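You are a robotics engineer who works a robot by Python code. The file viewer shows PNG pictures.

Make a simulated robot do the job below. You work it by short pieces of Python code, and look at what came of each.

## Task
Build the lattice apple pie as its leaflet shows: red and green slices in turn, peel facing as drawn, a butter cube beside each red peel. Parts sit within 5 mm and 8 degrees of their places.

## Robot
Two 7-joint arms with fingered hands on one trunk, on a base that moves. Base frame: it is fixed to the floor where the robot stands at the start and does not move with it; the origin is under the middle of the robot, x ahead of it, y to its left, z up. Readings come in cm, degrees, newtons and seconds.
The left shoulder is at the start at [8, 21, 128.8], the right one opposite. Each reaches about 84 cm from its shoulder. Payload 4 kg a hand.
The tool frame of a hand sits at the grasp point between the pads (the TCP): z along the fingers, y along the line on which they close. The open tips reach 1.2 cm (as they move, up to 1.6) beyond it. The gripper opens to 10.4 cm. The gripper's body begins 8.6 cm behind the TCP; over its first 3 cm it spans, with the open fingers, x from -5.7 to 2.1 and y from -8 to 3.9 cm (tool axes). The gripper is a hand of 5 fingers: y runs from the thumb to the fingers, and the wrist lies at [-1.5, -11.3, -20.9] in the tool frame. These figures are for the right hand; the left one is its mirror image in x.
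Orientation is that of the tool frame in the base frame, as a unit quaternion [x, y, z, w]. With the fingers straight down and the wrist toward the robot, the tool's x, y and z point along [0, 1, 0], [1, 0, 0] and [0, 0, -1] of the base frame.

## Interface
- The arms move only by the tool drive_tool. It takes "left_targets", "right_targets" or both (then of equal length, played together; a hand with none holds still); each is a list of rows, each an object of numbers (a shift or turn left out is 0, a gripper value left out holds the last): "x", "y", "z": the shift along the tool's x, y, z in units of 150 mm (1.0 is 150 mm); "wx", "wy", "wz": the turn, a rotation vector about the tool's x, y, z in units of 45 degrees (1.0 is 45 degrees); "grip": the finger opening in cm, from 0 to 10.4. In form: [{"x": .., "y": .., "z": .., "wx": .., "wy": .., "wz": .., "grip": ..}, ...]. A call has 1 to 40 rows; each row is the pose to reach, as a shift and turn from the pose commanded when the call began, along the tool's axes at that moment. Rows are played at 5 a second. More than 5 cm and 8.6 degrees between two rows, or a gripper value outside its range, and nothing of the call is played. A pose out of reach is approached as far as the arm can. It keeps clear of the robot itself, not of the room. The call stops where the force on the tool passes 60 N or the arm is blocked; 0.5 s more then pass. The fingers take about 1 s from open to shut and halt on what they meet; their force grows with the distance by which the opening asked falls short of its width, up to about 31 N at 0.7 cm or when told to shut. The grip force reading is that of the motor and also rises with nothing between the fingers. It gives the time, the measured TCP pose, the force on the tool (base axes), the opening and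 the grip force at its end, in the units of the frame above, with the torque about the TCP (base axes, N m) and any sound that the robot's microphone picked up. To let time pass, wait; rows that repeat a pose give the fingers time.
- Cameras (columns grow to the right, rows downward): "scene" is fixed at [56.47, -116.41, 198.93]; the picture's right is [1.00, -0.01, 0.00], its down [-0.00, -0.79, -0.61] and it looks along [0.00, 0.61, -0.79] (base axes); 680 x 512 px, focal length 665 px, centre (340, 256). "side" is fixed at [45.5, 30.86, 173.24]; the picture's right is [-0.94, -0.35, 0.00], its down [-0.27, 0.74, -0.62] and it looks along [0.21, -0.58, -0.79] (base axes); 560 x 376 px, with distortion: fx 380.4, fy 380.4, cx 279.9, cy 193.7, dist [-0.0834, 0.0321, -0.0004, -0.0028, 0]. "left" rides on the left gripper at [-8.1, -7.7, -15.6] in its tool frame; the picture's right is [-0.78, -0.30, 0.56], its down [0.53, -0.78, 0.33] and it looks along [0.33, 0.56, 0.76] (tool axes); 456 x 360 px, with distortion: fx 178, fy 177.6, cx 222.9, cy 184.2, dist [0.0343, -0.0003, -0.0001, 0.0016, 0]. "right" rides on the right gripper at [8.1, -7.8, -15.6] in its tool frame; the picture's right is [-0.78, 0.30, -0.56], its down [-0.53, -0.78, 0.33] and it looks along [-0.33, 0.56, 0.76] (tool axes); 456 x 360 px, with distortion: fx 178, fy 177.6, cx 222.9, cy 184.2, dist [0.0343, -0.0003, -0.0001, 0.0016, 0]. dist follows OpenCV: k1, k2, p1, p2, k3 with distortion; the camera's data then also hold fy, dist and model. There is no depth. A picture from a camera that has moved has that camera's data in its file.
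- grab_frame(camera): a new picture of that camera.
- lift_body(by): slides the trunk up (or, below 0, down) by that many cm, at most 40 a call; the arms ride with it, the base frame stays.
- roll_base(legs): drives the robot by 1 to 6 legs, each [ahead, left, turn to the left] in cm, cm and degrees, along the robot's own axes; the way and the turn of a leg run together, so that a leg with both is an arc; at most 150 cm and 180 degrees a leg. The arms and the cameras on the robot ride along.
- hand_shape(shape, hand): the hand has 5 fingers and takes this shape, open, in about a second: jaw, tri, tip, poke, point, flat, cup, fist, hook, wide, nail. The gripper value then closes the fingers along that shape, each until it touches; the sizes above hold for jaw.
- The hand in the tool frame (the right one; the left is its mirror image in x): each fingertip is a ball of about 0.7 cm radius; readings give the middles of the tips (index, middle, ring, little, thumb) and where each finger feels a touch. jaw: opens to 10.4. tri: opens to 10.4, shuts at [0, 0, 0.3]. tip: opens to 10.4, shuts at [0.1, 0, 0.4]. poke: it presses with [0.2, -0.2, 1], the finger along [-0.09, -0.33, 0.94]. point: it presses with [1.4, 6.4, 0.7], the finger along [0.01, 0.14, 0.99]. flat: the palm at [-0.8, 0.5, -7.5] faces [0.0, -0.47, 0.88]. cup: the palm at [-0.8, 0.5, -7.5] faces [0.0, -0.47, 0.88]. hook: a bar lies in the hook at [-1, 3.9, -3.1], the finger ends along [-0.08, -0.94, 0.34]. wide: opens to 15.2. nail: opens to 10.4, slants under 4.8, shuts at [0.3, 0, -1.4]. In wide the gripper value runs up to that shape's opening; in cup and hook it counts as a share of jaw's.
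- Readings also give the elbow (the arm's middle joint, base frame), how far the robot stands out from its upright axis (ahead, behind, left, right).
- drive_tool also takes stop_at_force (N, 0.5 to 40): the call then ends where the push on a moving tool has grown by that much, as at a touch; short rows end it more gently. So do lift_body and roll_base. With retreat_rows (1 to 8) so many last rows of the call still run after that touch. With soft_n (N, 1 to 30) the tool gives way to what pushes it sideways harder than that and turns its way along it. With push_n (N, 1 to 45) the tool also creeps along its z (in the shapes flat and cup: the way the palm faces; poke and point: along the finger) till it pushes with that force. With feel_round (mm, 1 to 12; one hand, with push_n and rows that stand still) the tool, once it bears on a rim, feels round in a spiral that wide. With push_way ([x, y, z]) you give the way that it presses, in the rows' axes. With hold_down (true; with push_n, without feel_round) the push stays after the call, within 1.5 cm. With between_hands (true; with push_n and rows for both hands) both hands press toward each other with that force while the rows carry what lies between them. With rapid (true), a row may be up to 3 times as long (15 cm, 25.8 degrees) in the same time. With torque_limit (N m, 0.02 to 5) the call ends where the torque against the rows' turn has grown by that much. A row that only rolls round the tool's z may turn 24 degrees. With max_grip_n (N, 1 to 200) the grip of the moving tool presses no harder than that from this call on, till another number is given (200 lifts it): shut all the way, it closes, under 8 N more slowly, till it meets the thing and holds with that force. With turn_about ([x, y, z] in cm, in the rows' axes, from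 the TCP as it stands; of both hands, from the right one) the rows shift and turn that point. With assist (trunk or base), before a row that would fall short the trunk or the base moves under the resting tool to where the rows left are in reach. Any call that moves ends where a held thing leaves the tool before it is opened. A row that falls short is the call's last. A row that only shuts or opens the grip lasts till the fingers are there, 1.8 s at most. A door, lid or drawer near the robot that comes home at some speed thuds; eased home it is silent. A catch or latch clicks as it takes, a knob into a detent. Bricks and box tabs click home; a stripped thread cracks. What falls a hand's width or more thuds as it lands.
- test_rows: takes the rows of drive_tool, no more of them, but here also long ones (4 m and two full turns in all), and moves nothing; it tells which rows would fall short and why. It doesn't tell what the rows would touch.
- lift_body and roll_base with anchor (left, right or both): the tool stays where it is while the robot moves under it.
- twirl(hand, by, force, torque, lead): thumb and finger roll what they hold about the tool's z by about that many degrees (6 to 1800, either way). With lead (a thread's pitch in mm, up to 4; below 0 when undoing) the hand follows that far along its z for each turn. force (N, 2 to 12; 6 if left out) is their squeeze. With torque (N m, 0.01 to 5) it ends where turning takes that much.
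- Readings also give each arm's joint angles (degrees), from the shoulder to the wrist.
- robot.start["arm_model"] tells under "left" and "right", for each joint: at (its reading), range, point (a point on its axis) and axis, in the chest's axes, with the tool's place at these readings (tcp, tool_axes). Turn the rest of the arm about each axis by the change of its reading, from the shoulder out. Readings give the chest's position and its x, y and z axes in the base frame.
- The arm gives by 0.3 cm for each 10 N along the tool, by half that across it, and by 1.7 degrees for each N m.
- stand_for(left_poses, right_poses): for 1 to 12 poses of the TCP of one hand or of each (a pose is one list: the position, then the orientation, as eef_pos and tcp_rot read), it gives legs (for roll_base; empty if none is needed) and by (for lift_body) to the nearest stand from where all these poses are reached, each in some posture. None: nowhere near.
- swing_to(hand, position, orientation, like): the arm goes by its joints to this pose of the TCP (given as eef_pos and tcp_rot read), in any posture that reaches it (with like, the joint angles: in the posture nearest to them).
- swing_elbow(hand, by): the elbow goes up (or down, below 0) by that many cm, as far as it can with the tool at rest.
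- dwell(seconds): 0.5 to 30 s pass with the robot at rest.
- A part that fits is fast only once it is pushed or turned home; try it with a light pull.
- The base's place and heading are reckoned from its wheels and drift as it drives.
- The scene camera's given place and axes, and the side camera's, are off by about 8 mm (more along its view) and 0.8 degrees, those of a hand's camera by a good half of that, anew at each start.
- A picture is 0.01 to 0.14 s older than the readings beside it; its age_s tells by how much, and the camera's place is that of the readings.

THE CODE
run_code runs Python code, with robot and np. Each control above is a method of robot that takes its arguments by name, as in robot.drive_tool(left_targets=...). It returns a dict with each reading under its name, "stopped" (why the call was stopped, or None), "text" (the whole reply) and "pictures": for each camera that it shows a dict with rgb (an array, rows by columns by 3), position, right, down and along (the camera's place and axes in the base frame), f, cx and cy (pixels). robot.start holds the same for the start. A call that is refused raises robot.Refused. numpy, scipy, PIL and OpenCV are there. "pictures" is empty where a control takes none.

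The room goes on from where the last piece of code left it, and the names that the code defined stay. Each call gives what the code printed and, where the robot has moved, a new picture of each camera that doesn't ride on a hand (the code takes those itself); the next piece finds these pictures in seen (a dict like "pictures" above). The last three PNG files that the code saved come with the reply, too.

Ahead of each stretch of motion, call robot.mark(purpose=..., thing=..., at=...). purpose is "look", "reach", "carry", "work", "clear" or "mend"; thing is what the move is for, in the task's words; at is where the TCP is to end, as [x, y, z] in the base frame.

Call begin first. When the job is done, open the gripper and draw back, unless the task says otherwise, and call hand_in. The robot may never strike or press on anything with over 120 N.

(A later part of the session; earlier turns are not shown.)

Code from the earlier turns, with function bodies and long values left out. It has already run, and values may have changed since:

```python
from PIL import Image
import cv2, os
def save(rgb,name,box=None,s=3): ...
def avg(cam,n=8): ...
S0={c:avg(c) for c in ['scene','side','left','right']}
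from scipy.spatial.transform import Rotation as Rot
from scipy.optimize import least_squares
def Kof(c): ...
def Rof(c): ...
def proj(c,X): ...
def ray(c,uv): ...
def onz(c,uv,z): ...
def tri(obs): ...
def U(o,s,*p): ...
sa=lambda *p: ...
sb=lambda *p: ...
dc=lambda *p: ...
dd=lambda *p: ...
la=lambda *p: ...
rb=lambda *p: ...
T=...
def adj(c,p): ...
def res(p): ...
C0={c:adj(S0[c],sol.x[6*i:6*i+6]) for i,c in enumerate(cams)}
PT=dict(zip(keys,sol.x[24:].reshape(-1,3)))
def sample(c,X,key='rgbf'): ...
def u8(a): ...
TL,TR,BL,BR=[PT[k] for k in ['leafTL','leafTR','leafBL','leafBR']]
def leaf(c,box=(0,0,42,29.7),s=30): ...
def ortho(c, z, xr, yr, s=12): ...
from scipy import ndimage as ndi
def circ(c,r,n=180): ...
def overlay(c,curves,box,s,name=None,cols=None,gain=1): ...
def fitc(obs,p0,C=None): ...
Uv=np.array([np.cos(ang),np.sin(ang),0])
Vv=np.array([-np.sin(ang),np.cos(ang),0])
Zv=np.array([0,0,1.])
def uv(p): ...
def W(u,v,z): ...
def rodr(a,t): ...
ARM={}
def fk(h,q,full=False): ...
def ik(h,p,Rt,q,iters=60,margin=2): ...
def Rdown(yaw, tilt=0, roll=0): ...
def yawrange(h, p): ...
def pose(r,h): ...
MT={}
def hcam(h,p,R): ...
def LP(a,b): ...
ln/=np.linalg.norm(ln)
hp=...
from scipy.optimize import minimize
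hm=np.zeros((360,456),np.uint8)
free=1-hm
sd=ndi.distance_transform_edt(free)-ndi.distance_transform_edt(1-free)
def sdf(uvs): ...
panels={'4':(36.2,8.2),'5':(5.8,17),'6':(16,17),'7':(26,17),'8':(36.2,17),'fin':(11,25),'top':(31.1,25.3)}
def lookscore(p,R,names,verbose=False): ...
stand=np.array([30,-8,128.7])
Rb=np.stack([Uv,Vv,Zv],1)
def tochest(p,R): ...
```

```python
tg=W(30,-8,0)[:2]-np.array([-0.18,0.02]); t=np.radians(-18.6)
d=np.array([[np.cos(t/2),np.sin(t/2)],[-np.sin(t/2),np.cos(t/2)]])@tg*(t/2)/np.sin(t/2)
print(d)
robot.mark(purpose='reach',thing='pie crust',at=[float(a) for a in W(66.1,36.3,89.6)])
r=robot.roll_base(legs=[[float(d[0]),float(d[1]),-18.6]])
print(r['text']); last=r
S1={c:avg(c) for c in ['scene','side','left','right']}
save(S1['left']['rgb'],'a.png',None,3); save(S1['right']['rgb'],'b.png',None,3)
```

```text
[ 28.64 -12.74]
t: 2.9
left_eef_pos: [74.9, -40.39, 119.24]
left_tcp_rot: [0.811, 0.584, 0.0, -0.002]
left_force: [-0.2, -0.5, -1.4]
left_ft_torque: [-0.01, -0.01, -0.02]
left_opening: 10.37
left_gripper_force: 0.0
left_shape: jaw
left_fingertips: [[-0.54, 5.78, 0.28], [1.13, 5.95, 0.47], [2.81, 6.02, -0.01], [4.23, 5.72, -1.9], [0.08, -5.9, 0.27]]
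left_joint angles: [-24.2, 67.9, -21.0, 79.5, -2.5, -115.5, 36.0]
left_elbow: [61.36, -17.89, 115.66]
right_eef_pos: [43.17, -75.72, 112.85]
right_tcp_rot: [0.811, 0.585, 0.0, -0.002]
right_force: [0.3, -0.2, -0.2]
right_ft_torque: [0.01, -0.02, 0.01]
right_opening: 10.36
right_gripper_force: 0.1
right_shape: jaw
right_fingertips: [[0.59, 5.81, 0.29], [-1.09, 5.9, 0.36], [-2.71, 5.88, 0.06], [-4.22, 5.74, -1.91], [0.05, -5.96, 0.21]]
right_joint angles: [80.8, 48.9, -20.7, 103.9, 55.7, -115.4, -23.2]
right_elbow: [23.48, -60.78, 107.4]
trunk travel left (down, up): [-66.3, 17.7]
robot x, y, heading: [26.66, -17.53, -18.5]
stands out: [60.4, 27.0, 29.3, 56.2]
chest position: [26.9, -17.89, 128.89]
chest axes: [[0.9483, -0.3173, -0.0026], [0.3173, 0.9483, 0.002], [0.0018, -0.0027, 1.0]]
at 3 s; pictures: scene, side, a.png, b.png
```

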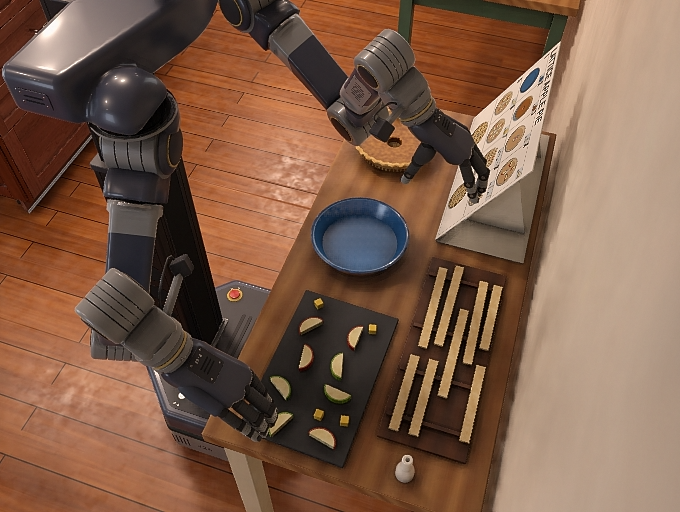

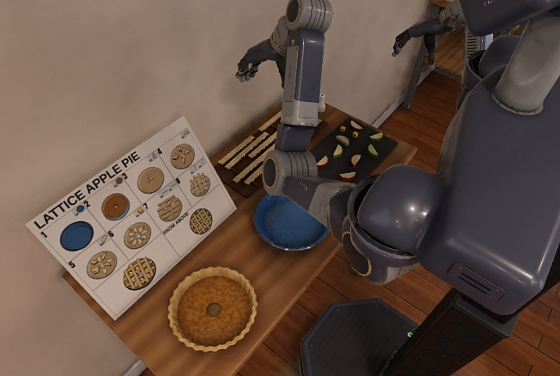

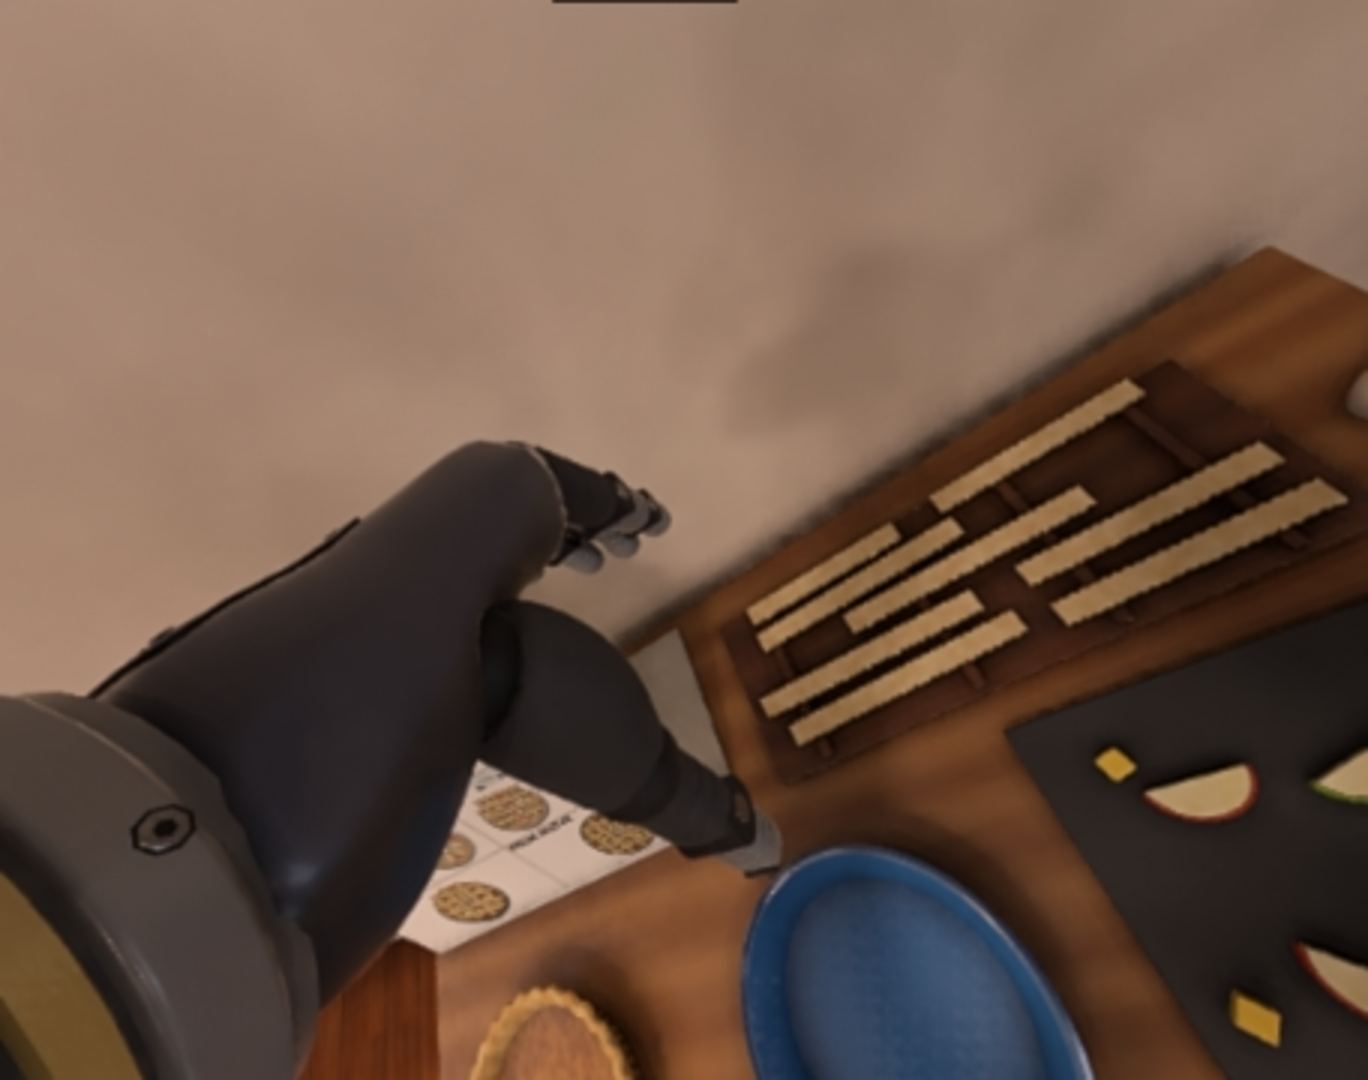

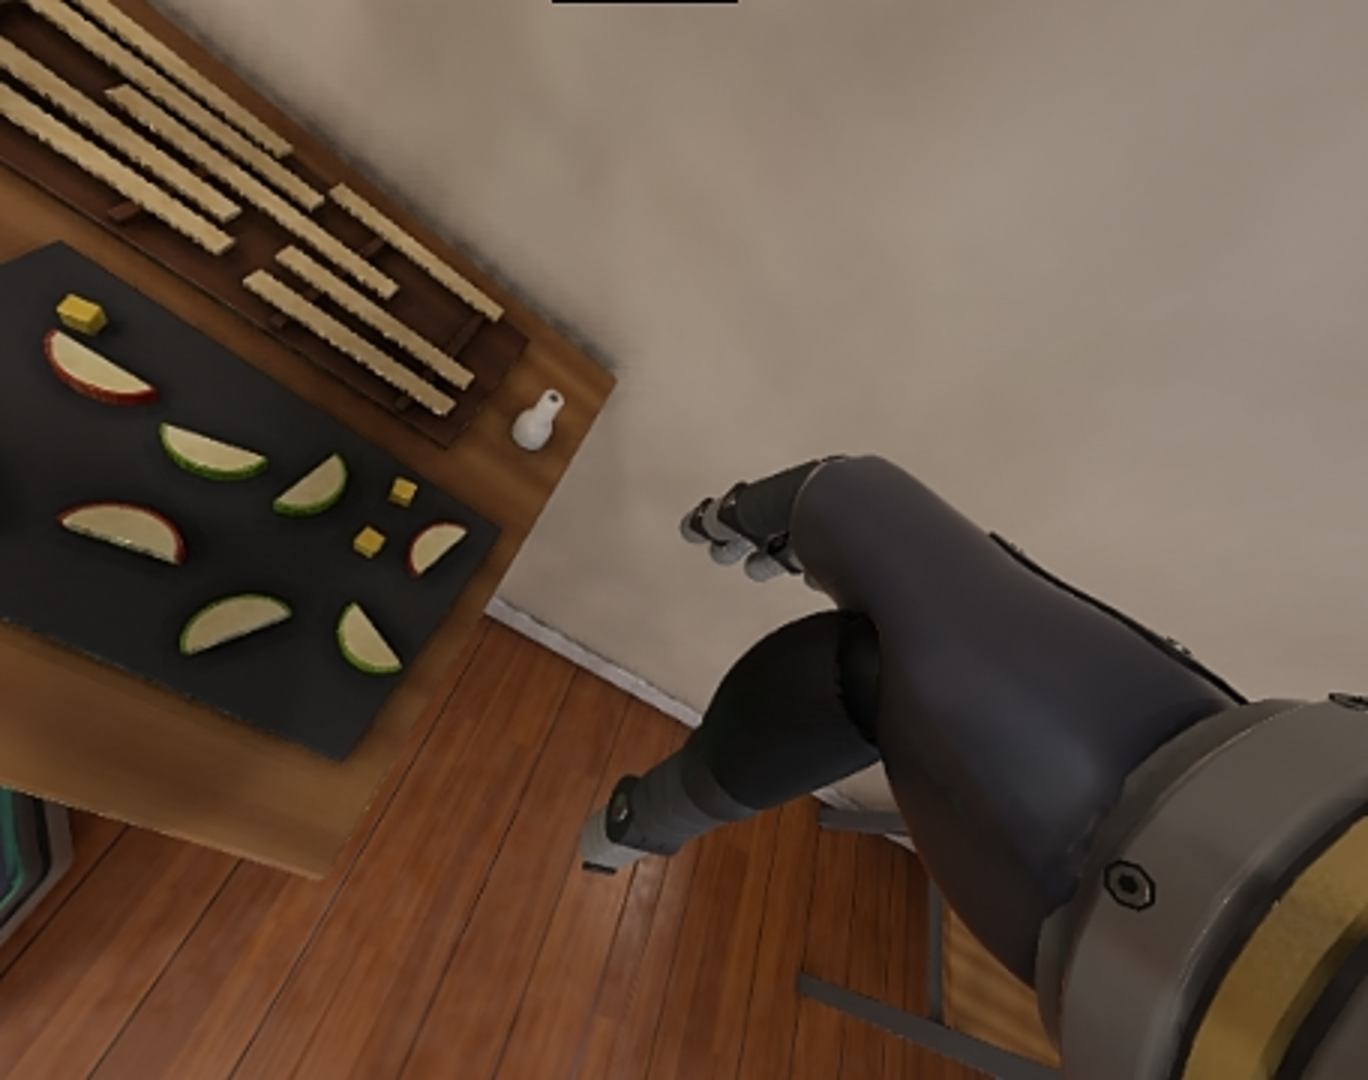

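```python
# general bundle: views = name -> (kind, camdict, stand)
VIEW={'scene':('scene',S0['scene'],0),'side':('side',S0['side'],0),'left':('left',S0['left'],0),'right':('right',S0['right'],0),'L1':('left',S1['left'],1),'R1':('right',S1['right'],1)}
def addobs(view,d,f=lambda *p:np.array(p,float)):
    for k,p in d.items(): T.setdefault(k,{})[view]=f(*p)
s3=lambda *p:np.array(p)/3
addobs('L1',dict(s1a=(794,735),s1b=(1022,620),s2a=(764,707),s2b=(978,599),s3a=(848,622),s3b=(1090,494),s4a=(760,642),s4b=(958,524),s5a=(750,615),s5b=(897,529),s6a=(1060,613),s6b=(1335,489),s7a=(1024,576),s7b=(1273,452),s8a=(935,503),s8b=(1136,386),slateB=(1005,733),boardC=(1171,359),boardA=(783,783),boardB=(722,625),b2=(1115,762),b1=(1255,1020),leafBL=(441,953),tabBR=(1270,246)),s3)
addobs('R1',dict(slateB=(61,240),slateC=(500,529),slateD=(341,759),boardC=(528,342),boardD=(447,446),funtop=(553,398),b2=(80,307),b3=(370,537),b4=(404,487),s1b=(229,240),s2b=(235,207),s3a=(115,88),s3b=(394,287),s4b=(320,198),s5b=(288,148),s6a=(252,274),s6b=(451,404),s7a=(285,251),s7b=(469,376),s8a=(336,187),s8b=(500,311),tabBR=(617,379)),s3)
addobs('scene',dict(slateD=(73,752),s4b=(989,493),s5b=(1056,437),s6a=(781,460),s6b=(694,757),s7a=(854,479),s7b=(773,780),s8a=(1046,504),s8b=(977,806)),sa)
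addobs('side',dict(s4b=(507,210),s5b=(452,224),s6a=(611,252),s6b=(720,155),s7a=(574,233),s7b=(683,139),s8a=(482,199),s8b=(596,107),tabBR=(633,39)),dc)
KNOWN={}   # name -> (X, sigma)
def camadj(view,p):
    kind,c,st=view if isinstance(view,tuple) else VIEW[view]
    i=['scene','side','left','right'].index(kind); q=p[6*i:6*i+6]; c=dict(c)
    R=Rof(c); pos=np.array(c['position'])
    pos=pos+R@q[:3]; R=R@Rot.from_rotvec(np.radians(q[3:])).as_matrix()
    if st==0:
        o=p[24:27]; Ro=Rot.from_euler('z',o[2],degrees=True).as_matrix(); c0=np.array([26.66,-17.53,0])
        pos=Ro@(pos-c0)+c0+[o[0],o[1],0]; R=Ro@R
    c['position']=pos; c['right'],c['down'],c['along']=R.T; return c
NP=27
def bundle(p=None,verbose=True):
    global CAL,PT
    p=np.zeros(NP) if p is None else p
    keys=[k for k in T if len(T[k])>1 or k in KNOWN]
    X0=np.array([KNOWN[k][0] if k in KNOWN else tri([(camadj(v,p),q) for v,q in T[k].items()])[0] for k in keys])
    idx={v:[j for j,k in enumerate(keys) if v in T[k]] for v in VIEW}; ob={v:np.array([T[keys[j]][v] for j in idx[v]]) for v in VIEW}
    kn=[j for j,k in enumerate(keys) if k in KNOWN]
    def res(x):
        X=x[NP:].reshape(-1,3); r=[]
        for v in VIEW:
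            if idx[v]: r.append(((proj(camadj(v,x),X[idx[v]])-ob[v])/0.4).ravel())
        for i in range(4):
            s=1 if i<2 else .55
            r+=[x[6*i:6*i+3]/(np.array([.5,.5,.8])*s),x[6*i+3:6*i+6]/(0.5*s)]
        r.append(x[24:27]/[1,1,1])
        for j in kn: r.append((X[j]-KNOWN[keys[j]][0])/KNOWN[keys[j]][1])
        return np.concatenate(r)
    s=least_squares(res,np.r_[p,X0.ravel()],loss='soft_l1')
    CAL=s.x[:NP]; PT=dict(zip(keys,s.x[NP:].reshape(-1,3)))
    if verbose:
        print(CAL[:24].reshape(4,6),CAL[24:],'rms',np.sqrt(np.mean(s.fun**2)))
        for v in VIEW:
            if idx[v]:
                e=proj(camadj(v,CAL),s.x[NP:].reshape(-1,3)[idx[v]])-ob[v]; n=np.linalg.norm(e,axis=1)
                print(v,'rms px %.2f'%np.sqrt(np.mean(n**2)),[(keys[idx[v][j]],round(n[j],1)) for j in np.where(n>1.1)[0]])
bundle()
def uvz(p): return np.r_[uv(p),p[2]]
for k in PT: print(k,uvz(PT[k]))
save(S1['scene']['rgb'],'a.png',(380,110,510,220),9)
save(S1['scene']['rgb'],'b.png',(170,350,300,460),9)
```

```text
[[-0.03 -0.32 -0.17 -0.04  0.41 -0.39]
 [ 0.2  -0.06  0.35  0.64  0.2   0.01]
 [-0.13 -0.2   0.4  -0.17  0.17 -0.16]
 [-0.06  0.26 -0.05  0.08  0.26  0.07]] [ 0.27 -0.15  0.23] rms 0.8370091634306355
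scene rms px 0.30 []
side rms px 0.30 []
left rms px 0.42 []
right rms px 0.52 [('s1b', np.float64(1.3))]
L1 rms px 0.48 []
R1 rms px 0.83 [('s3a', np.float64(1.4)), ('s1b', np.float64(1.2)), ('s2b', np.float64(1.8)), ('s7b', np.float64(1.6))]
slateA [ 60.94 -20.64  86.32]
slateB [ 80.71 -21.3   86.47]
slateC [ 79.63 -53.13  86.52]
boardA [83.52 -4.05 86.55]
boardB [99.4  -3.96 86.6 ]
boardC [ 99.5  -45.74  86.71]
boardD [ 83.68 -45.82  86.33]
leafBR [82.95  0.88 86.51]
leafTR [ 97.98   0.99 112.38]
leafTL [ 97.8   42.82 112.58]
leafBL [82.83 42.81 86.57]
hole [66.47 26.4  87.75]
funtop [ 89.94 -50.6   92.33]
b1 [ 64.78 -23.36  87.91]
b2 [ 76.72 -25.71  88.07]
b3 [ 72.72 -45.8   88.1 ]
b4 [ 77.42 -45.45  88.17]
s1a [86.45 -7.1  87.96]
s2a [89.68 -5.63 88.05]
s3a [ 92.76 -15.9   88.08]
s4a [95.22 -7.92 88.13]
s5a [98.13 -7.99 88.14]
s1b [ 86.98 -26.69  87.99]
s2b [ 89.72 -25.26  87.93]
s3b [ 92.89 -35.49  88.02]
topview [85.21 11.79 90.43]
s4b [ 95.76 -27.49  88.15]
s5b [ 98.19 -23.45  88.05]
s6a [ 86.08 -28.93  87.98]
s6b [ 86.15 -44.4   87.99]
s7a [ 89.62 -28.8   87.94]
s7b [ 89.73 -44.21  87.86]
s8a [ 98.41 -27.17  87.95]
s8b [ 98.43 -42.6   88.02]
tabBR [103.72 -55.18  85.87]
slateD [ 59.75 -52.38  86.25]
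at 3 s; pictures: a.png, b.png
```

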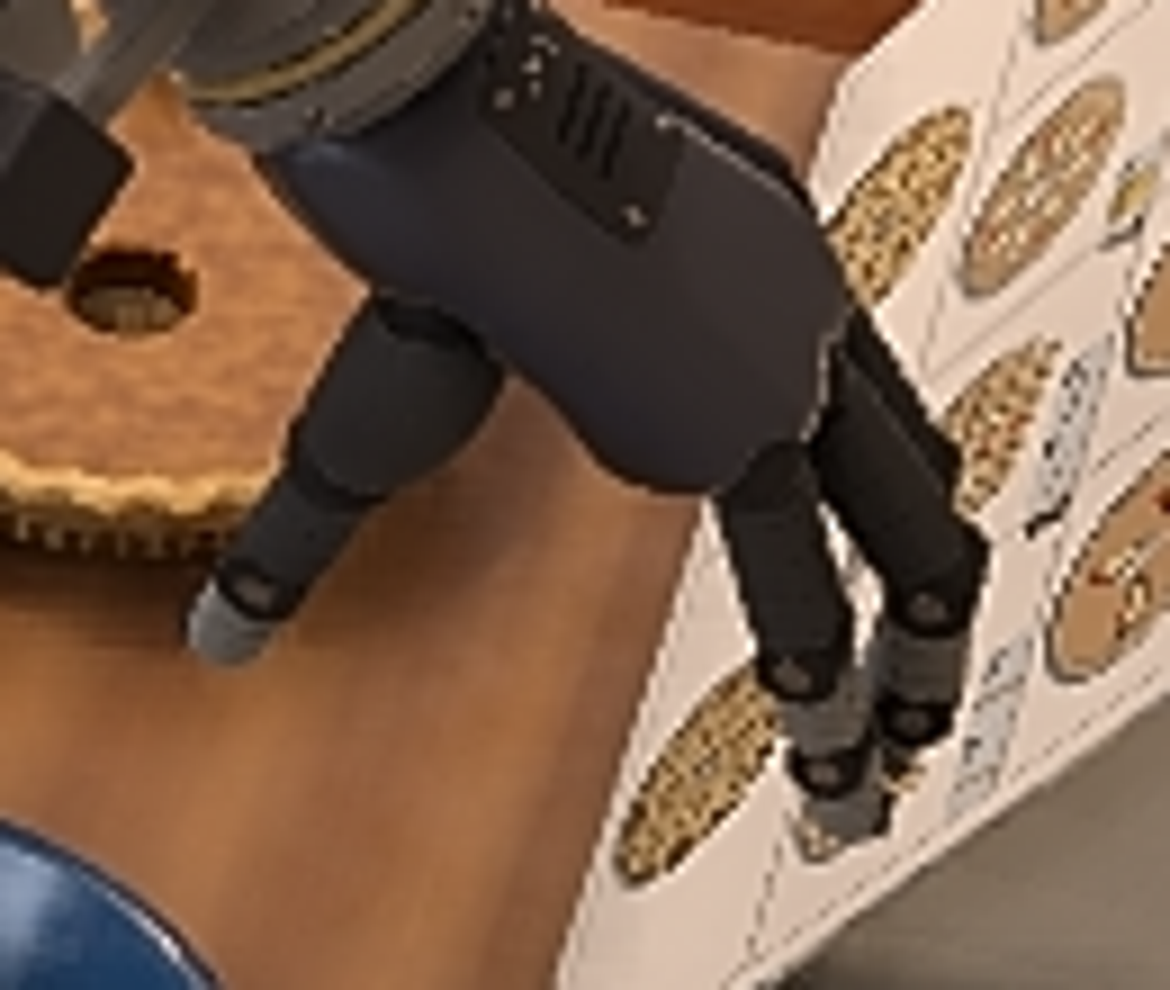

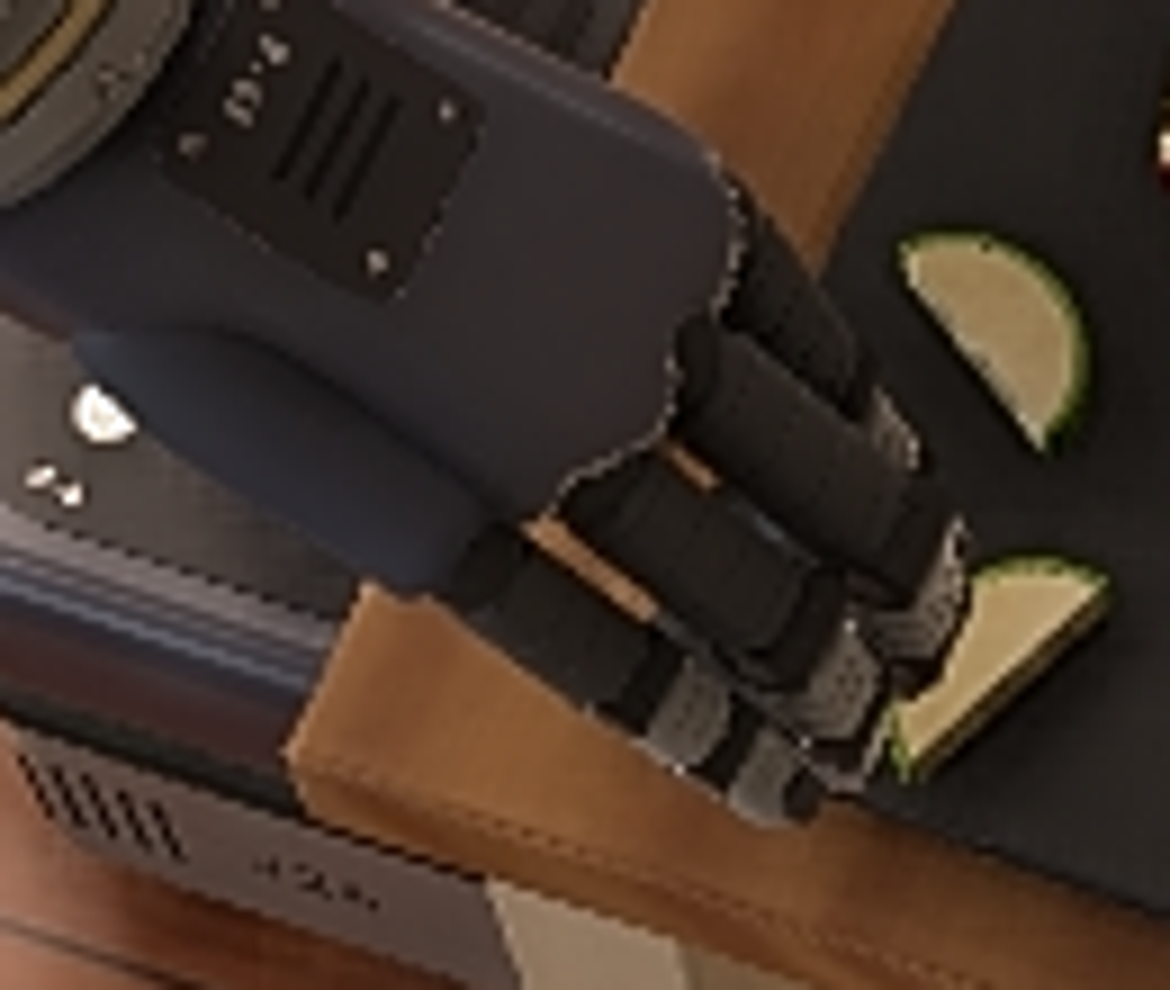

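```python
TL,TR,BL,BR=[PT[k] for k in ['leafTL','leafTR','leafBL','leafBR']]
stand=uvz(np.array(last['chest position']))
def RD(yaw,tilt=0,roll=0): return Rdown(-18.5+yaw,tilt,roll)
def yawof(R): return (np.degrees(np.arctan2(R[1,1],R[0,1]))+18.5+180)%360-180
def state(h,r=None):
    r=r or last; p,R=pose(r,h); Rr=RD(yawof(R)).T@R; e=Rot.from_matrix(Rr).as_euler('xyz',degrees=True)
    return np.r_[uvz(p),yawof(R),e[0],e[1]]
def show(r=None,hs=('left','right')):
    r=r or last
    print('t',r['t'],'stopped',r['stopped'])
    for h in hs:
        print(h,state(h,r),'F',r[h+'_force'],'T',r[h+'_ft_torque'],'open',r[h+'_opening'],'gf',r[h+'_gripper_force'],'q',r[h+'_joint angles'])
        print('    tips',r[h+'_fingertips'],{k:v for k,v in r.items() if k.startswith(h) and 'touch' in k})
    for k in r:
        if 'sound' in k or 'heard' in k: print(k,r[k])
GR={'left':10.4,'right':10.4}
def dense(way,blend=4.0):
    # way: rows [u,v,z,yaw,tilt,roll,grip]; corners rounded by quadratic Beziers
    way=np.array(way,float)
    def L(a,b): return max(np.linalg.norm(a[:3]-b[:3]),np.linalg.norm(a[3:6]-b[3:6])*0.55,1e-6)
    pts=[way[0]]
    for i in range(1,len(way)-1):
        a,b,c=way[i-1:i+2]; bl=blend[i-1] if hasattr(blend,'__len__') else blend
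        p0=b+(a-b)*min(.5,bl/L(a,b)); p2=b+(c-b)*min(.5,bl/L(b,c))
        pts+=list(np.linspace(pts[-1],p0,30)[1:])
        t=np.linspace(0,1,30)[1:,None]; pts+=list((1-t)**2*p0+2*t*(1-t)*b+t*t*p2)
    pts+=list(np.linspace(pts[-1],way[-1],30)[1:])
    return np.array(pts)
def timing(D,vmax=4.2,wmax=7.5,acc=1.6,v0=None,v1=None,gmax=1.5):
    d=np.diff(D,axis=0)
    ds=np.maximum.reduce([np.linalg.norm(d[:,:3],axis=1),np.linalg.norm(d[:,3:6],axis=1)*vmax/wmax,np.abs(d[:,6])*vmax/gmax*.5])+1e-9
    s=np.r_[0,np.cumsum(ds)]; sm=(s[1:]+s[:-1])/2
    v=np.minimum.reduce([np.full_like(sm,vmax),np.sqrt((v0 or .5)**2+2*acc*sm),np.sqrt((v1 or .3)**2+2*acc*.7*(s[-1]-sm))])
    return np.r_[0,np.cumsum(ds/v)]
def path(h,way,n=None,blend=4.0,start=None,**kw):
    s0=np.r_[state(h),GR[h]] if start is None else np.array(start,float)
    way=[list(w)+[np.nan]*(7-len(w)) for w in way]; A=np.array([s0]+way,float)
    A[0,3]+=360*np.round((YAW[h]-A[0,3])/360) if start is None else 0
    for i in range(1,len(A)): A[i]=np.where(np.isnan(A[i]),A[i-1],A[i])
    D=dense(A,blend); t=timing(D,**kw); n=n or max(1,int(np.ceil(t[-1])))
    tt=np.linspace(0,t[-1],n+1)[1:]
    return np.stack([np.interp(tt,t,D[:,j]) for j in range(7)],1)
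YAW={'left':0.,'right':0.}
def rows(h,Pth,ref=None):
    p0,R0=ref or pose(last,h); out=[]; prev=np.zeros(3)
    for w in Pth:
        d=R0.T@(W(*w[:3])-p0)/15; rv=Rot.from_matrix(R0.T@RD(*w[3:6])).as_rotvec()
        n=np.linalg.norm(rv)
        if n>1e-6:
            alt=rv*(1-2*np.pi/n)
            if np.linalg.norm(alt-prev)<np.linalg.norm(rv-prev): rv=alt
        prev=rv; rv=np.degrees(rv)/45
        out.append(dict(x=float(d[0]),y=float(d[1]),z=float(d[2]),wx=float(rv[0]),wy=float(rv[1]),wz=float(rv[2]),grip=float(np.clip(w[6],0,10.4))))
    return out
def test(**P):
    r=robot.test_rows(**{h+'_targets':rows(h,p) for h,p in P.items()}); print(r['text']); return r
LOG=[]
def go(left=None,right=None,quiet=False,**kw):
    global last
    P={h:p for h,p in(('left',left),('right',right)) if p is not None}
    r=robot.drive_tool(**{h+'_targets':rows(h,p) for h,p in P.items()},**kw)
    last=r; LOG.append(r)
    for h,p in P.items(): GR[h]=float(p[-1][6]); YAW[h]=float(p[-1][3])
    if not quiet: show(r,list(P))
    return r
def mark(purpose,thing,w): robot.mark(purpose=purpose,thing=thing,at=[round(float(a),1) for a in W(*w[:3])])
hp=np.array([[x,y,z] for x in(-2.4,4) for y,z in[(3.2,1.2),(-3.2,1.2),(5.5,-4),(5.5,-9),(-6.8,-8)]]+[[5.8,4,-1],[5.8,5.5,-9]]+[[-8.1+a,-7.7+b,-15.6+c] for a in(-3,3) for b in(-3,3) for c in(-3,3)])
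def lookscore(p,R,names,verbose=False):
    c=hcam('left',p,R); pen=0; rs=[]
    for n in names:
        a,b=panels[n]; ring=np.array([LP(a+3.7*np.cos(t),b+3.6*np.sin(t)) for t in np.arange(8)*np.pi/4])
        if ((ring-c['position'])@c['along']).min()<3: return 1e3
        q=proj(c,ring); pen+=np.maximum(0,10-sdf(q)).sum()*.05
        J=np.stack([(q[0]-q[4])/7.4,(q[2]-q[6])/7.2]); rs.append(np.linalg.svd(J)[1][1])
    X=p+hp@R.T
    d=(X-TL)@ln; pen+=np.maximum(0,2.2-d).sum()*3+np.maximum(0,92.5-X[:,2]).sum()*3
    if verbose: print({n:round(float(a),1) for n,a in zip(names,rs)},'clear',d.min(),X[:,2].min(),'pen',pen)
    return pen-np.mean(np.array(rs)**-2)**-.5
for names in(['top'],['top','7'],['top','7','8'],['6'],['6','fin'],['5','6','fin'],['4']):
  for lam in (0.0005,):
    best=None
    for y0,t0 in((0,-20),(30,-10),(-20,-30)):
        def f(x): return lookscore(W(*x[:3]),RD(*x[3:]),names)+lam*(x[4]**2+x[5]**2+.3*x[3]**2)
        a,b=np.mean([panels[n] for n in names],0)
        s=minimize(f,[80+(22-b)*.5,42-a+14,97+(22-b)*.8,y0,t0,0],method='Nelder-Mead',options=dict(maxfev=1500))
        s=minimize(f,s.x,method='Nelder-Mead',options=dict(maxfev=1500))
        if best is None or s.fun<best.fun: best=s
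    x=best.x; p,R=W(*x[:3]),RD(*x[3:]); print(names,x); lookscore(p,R,names,True)
```

```text
['top'] [ 82.66  21.11  95.88  37.89 -61.47   0.  ]
{'top': 15.4} clear 2.2017332656303865 92.50000049473839 pen 1.0229108733028625e-05
['top', '7'] [ 80.28  24.04  94.25  30.39 -10.22   0.  ]
{'top': 10.1, '7': 11.5} clear 2.2000002850730596 92.50000408748862 pen 0.0
['top', '7', '8'] [ 82.14  23.73  96.12  10.41 -23.22  -0.  ]
{'top': 9.6, '7': 8.9, '8': 12.1} clear 2.2014944858897727 93.75698429721058 pen 0.0
['6'] [79.85 35.3  93.76 50.83 -1.03  0.  ]
{'6': 16.2} clear 2.2000824952356686 92.50000070619375 pen 0.0
['6', 'fin'] [ 81.09  40.75  94.96  23.47 -25.51   0.  ]
{'6': 13.3, 'fin': 9.6} clear 2.2693330137157877 92.4999999999442 pen 1.674180793997948e-10
['5', '6', 'fin'] [ 81.39  41.71  95.62  17.1  -17.53  -0.06]
{'5': 8.8, '6': 12.7, 'fin': 9.0} clear 2.199999999938774 93.51283102396847 pen 1.8367840581845485e-10
['4'] [82.84  6.27 97.83 84.39 26.22  0.08]
{'4': 21.3} clear 2.20000000018603 95.33445936905893 pen 0.14311001244900864
at 3 s; pictures: none, as the robot has not moved
```

```python
def clear_leaf(Pth,hpts=hp):
    out=[]
    for w in Pth:
        X=W(*w[:3])+hpts@RD(*w[3:6]).T; out.append((((X-TL)@ln).min(),X[:,2].min()))
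    return np.array(out).min(0)
A=[82.0,22.5,96.0,16,-28,0,2.0]
lookscore(W(*A[:3]),RD(*A[3:6]),['top','7','8'],True)
Pth=path('left',[[80,8,106,8,-14,0,3],A],blend=12)
print(len(Pth),clear_leaf(Pth)); tr=test(left=Pth); print(tr.keys())
```

```text
{'top': 10.0, '7': 8.7, '8': 12.6} clear 2.2964826223624777 93.43815388765444 pen 0.3448048217172442
14 [ 2.3  93.44]
every row is in reach
left fingertips at the last pose, as now bent (base frame): [[89.9, -5.4, 98.5], [90.1, -3.7, 98.5], [90.1, -2.0, 98.9], [89.0, -0.5, 100.4], [79.6, -4.4, 93.1]]
dict_keys(['stopped', 'text', 'every row is in reach', 'left fingertips at the last pose, as now bent (base frame)', 'pictures'])
at 3 s; pictures: scene, side
```

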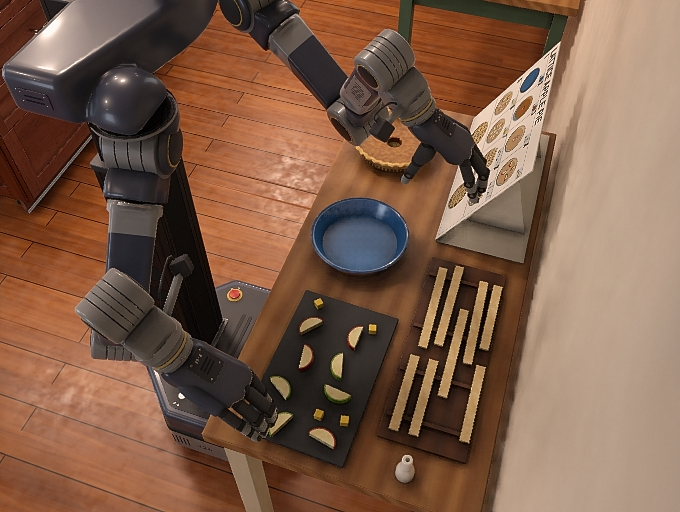

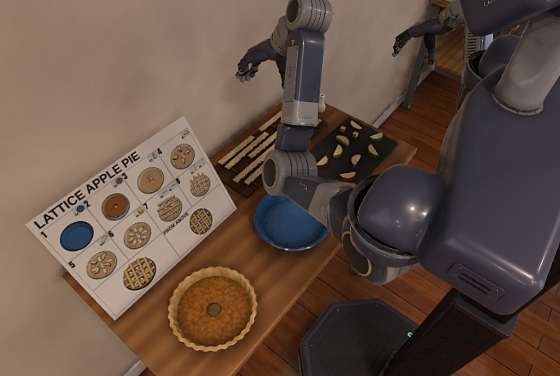

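```python
mark('look','leaflet',A)
go(left=Pth)
LA=avg('left',24); LA['r']=last
save(LA['rgb'],'a.png',None,3)
cA=camadj(('left',LA,1),CAL)
Image.fromarray(u8(leaf(cA,(20,3,42,29.7),50)*1.15)).save('b.png')
```

```text
t 6.4 stopped None
left [ 81.94  22.42  96.23  15.74 -28.17   0.02] F [-0.7, -0.3, -0.3] T [0.0, -0.03, 0.0] open 2.15 gf 0.0 q [16.1, -4.6, -2.1, 110.7, -2.6, -40.9, 2.5]
    tips [[-0.68, 1.74, 0.45], [1.11, 1.75, 0.43], [2.74, 1.84, -0.04], [4.26, 2.06, -1.22], [0.02, -1.76, 0.27]] {}
at 6 s; pictures: scene, side, a.png, b.png
```

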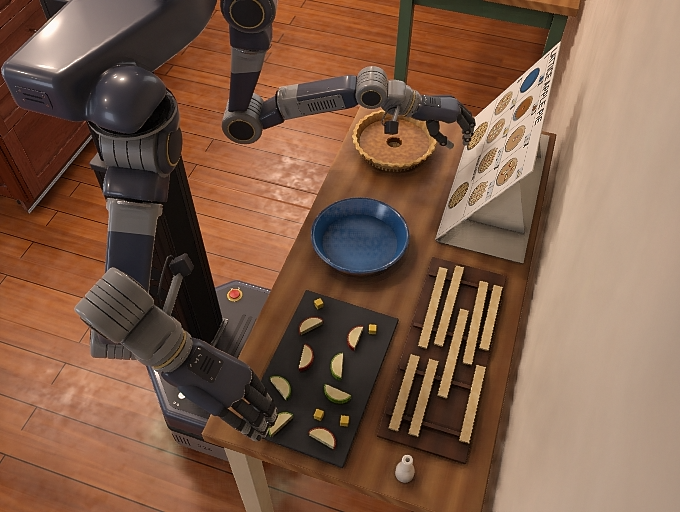

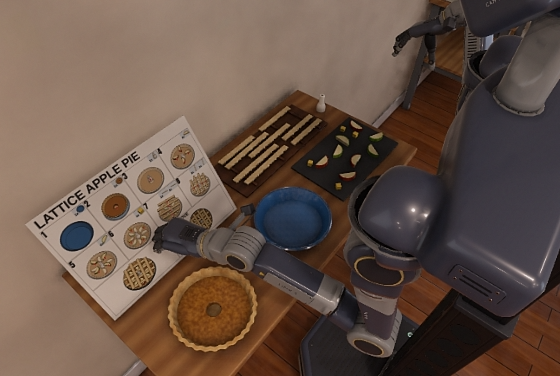

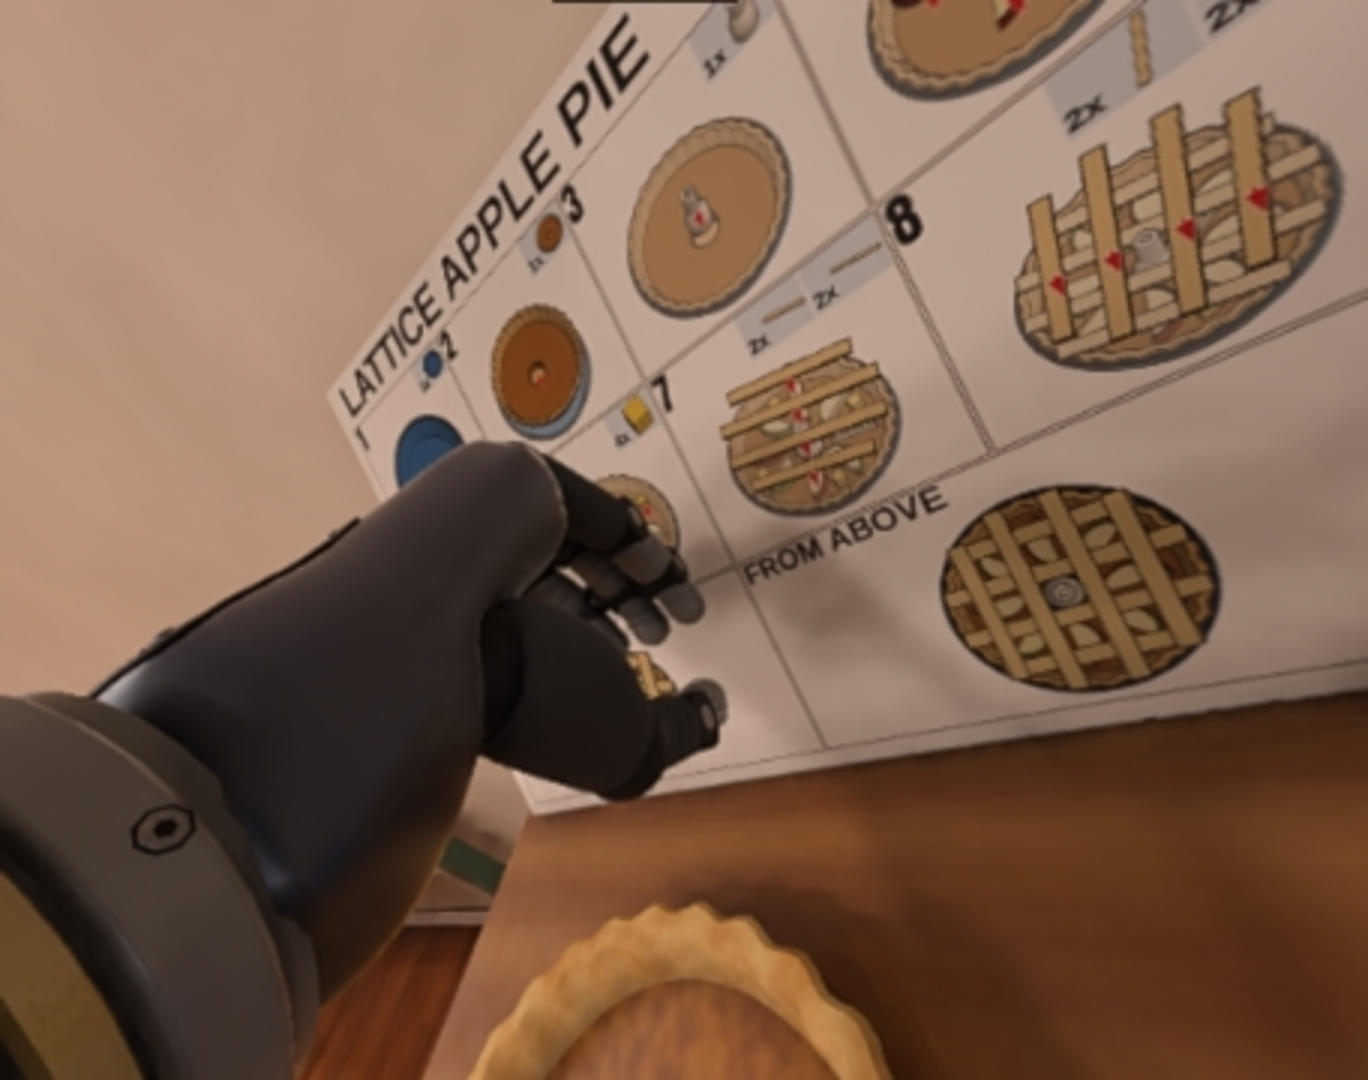

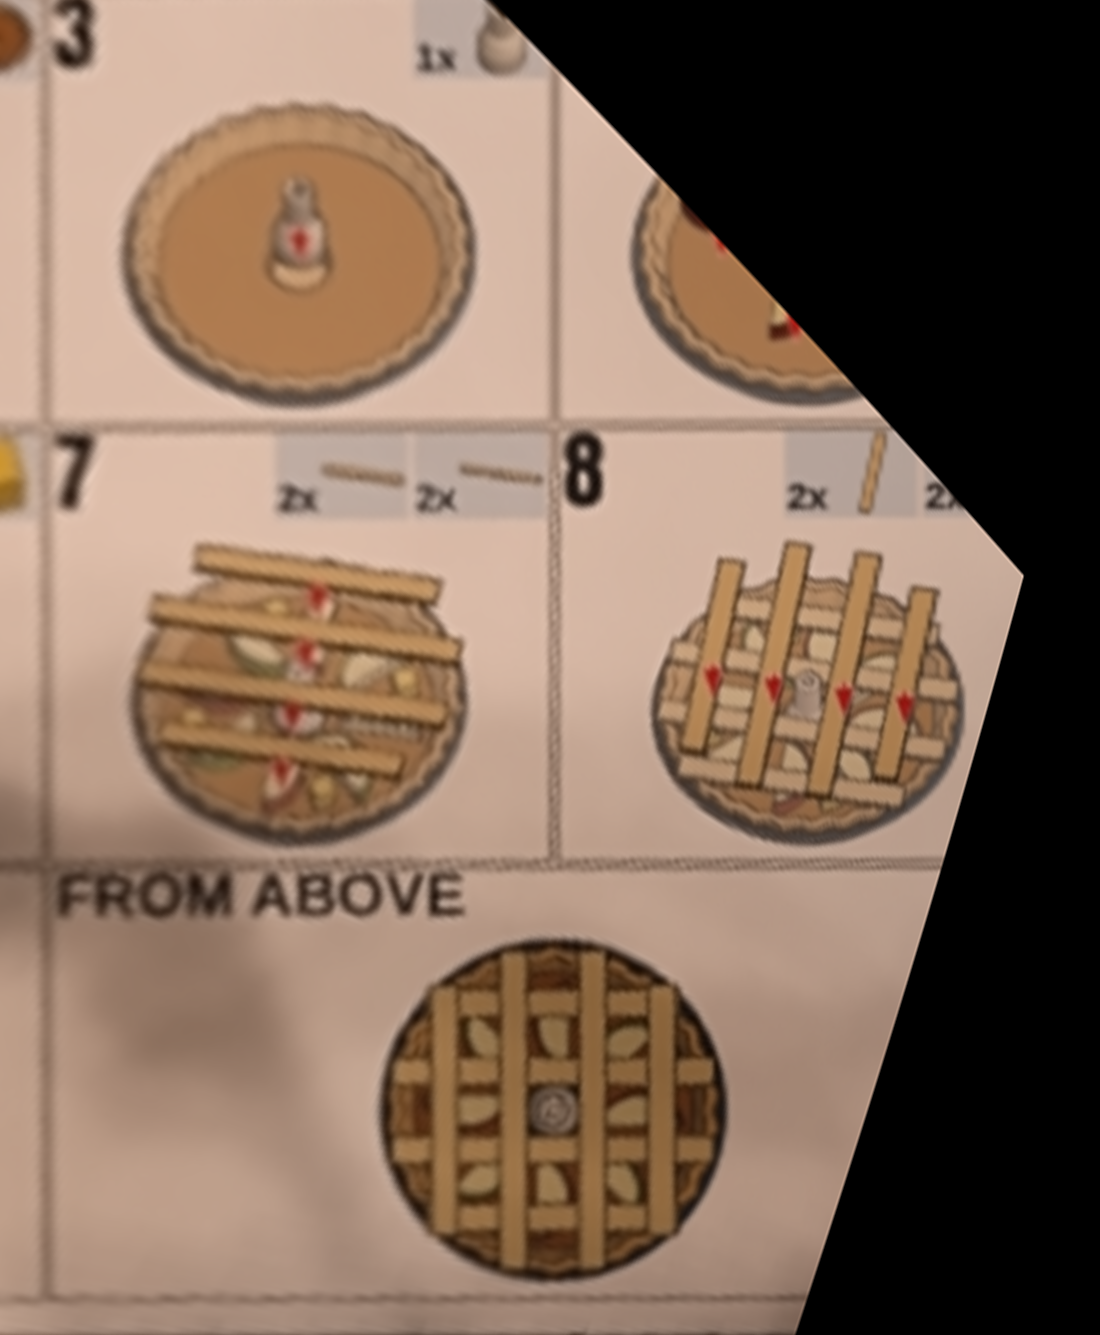

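```python
hm=np.zeros((360,456),np.uint8)
cv2.fillPoly(hm,[(np.array([(0,695),(90,690),(360,515),(470,440),(540,440),(640,500),(705,590),(730,700),(720,745),(630,800),(480,755),(320,1010),(300,1080),(0,1080)])/3).astype(int)],1)
free=1-hm; free[:4]=0; free[-2:]=0; free[:,:2]=0; free[:,-2:]=0
sd=ndi.distance_transform_edt(free)-ndi.distance_transform_edt(1-free)
for names in(['6'],['6','fin'],['6','fin','5']):
    best=None
    for y0,t0 in((0,-20),(30,-10),(50,-20)):
        def f(x): return lookscore(W(*x[:3]),RD(*x[3:]),names)+0.001*((x[4]+15)**2+x[5]**2+.3*(x[3]-10)**2)
        s=minimize(f,[80,40,96,y0,t0,2],method='Nelder-Mead',options=dict(maxfev=1500))
        s=minimize(f,s.x,method='Nelder-Mead',options=dict(maxfev=1500))
        if best is None or s.fun<best.fun: best=s
    x=best.x; p,R=W(*x[:3]),RD(*x[3:]); print(names,x); lookscore(p,R,names,True); lookscore(p,R,['5','6','fin','7'],True)
```

```text
['6'] [ 80.22  35.48  95.48  69.16 -33.96   4.92]
{'6': 19.1} clear 3.959245216648699 92.50000022378981 pen 4.0686165903025545e-08
['6', 'fin'] [ 82.78  42.53  97.58  16.79 -41.74  11.55]
{'6': 12.6, 'fin': 12.1} clear 2.5773586539293607 94.13757413871124 pen 0.01419301541037754
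{'5': 8.2, '6': 12.6, 'fin': 12.1, '7': 26.5} clear 2.5773586539293607 94.13757413871124 pen 165.50901807825224
['6', 'fin', '5'] [ 82.34  43.11  96.65  12.98 -27.21   3.66]
{'6': 12.6, 'fin': 10.2, '5': 8.8} clear 2.2000000004541556 93.96985324318932 pen 1.039523134238607e-10
{'5': 8.8, '6': 12.6, 'fin': 10.2, '7': 22.8} clear 2.2000000004541556 93.96985324318932 pen 120.91245501909032
at 6 s; pictures: none, as the robot has not moved
```

```python
B=[82.3,42.5,96.8,16,-33,7,2.0]
lookscore(W(*B[:3]),RD(*B[3:6]),['5','6','fin'],True)
Pth=path('left',[B]); print(len(Pth),clear_leaf(Pth))
mark('look','leaflet',B)
go(left=Pth)
LB=avg('left',32); LB['r']=last
save(LB['rgb'],'a.png',None,3)
cB=camadj(('left',LB,1),CAL)
Image.fromarray(u8(leaf(cB,(0,3,22,29.7),50)*1.15)).save('b.png')
```

```text
{'5': 8.4, '6': 12.7, 'fin': 10.8} clear 2.375613177086689 93.77875647181577 pen 0.09627127428253034
8 [ 2.38 93.67]
t 8.4 stopped None
left [ 82.04  42.55  96.64  11.78 -33.04   6.85] F [0.1, 0.0, -0.5] T [-0.02, 0.02, 0.0] open 2.15 gf 0.0 q [34.1, 12.8, 14.6, 91.2, 39.4, -44.9, -51.6]
    tips [[-0.68, 1.74, 0.45], [1.11, 1.75, 0.43], [2.74, 1.84, -0.04], [4.26, 2.06, -1.22], [0.02, -1.76, 0.27]] {}
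at 8 s; pictures: scene, side, a.png, b.png
```

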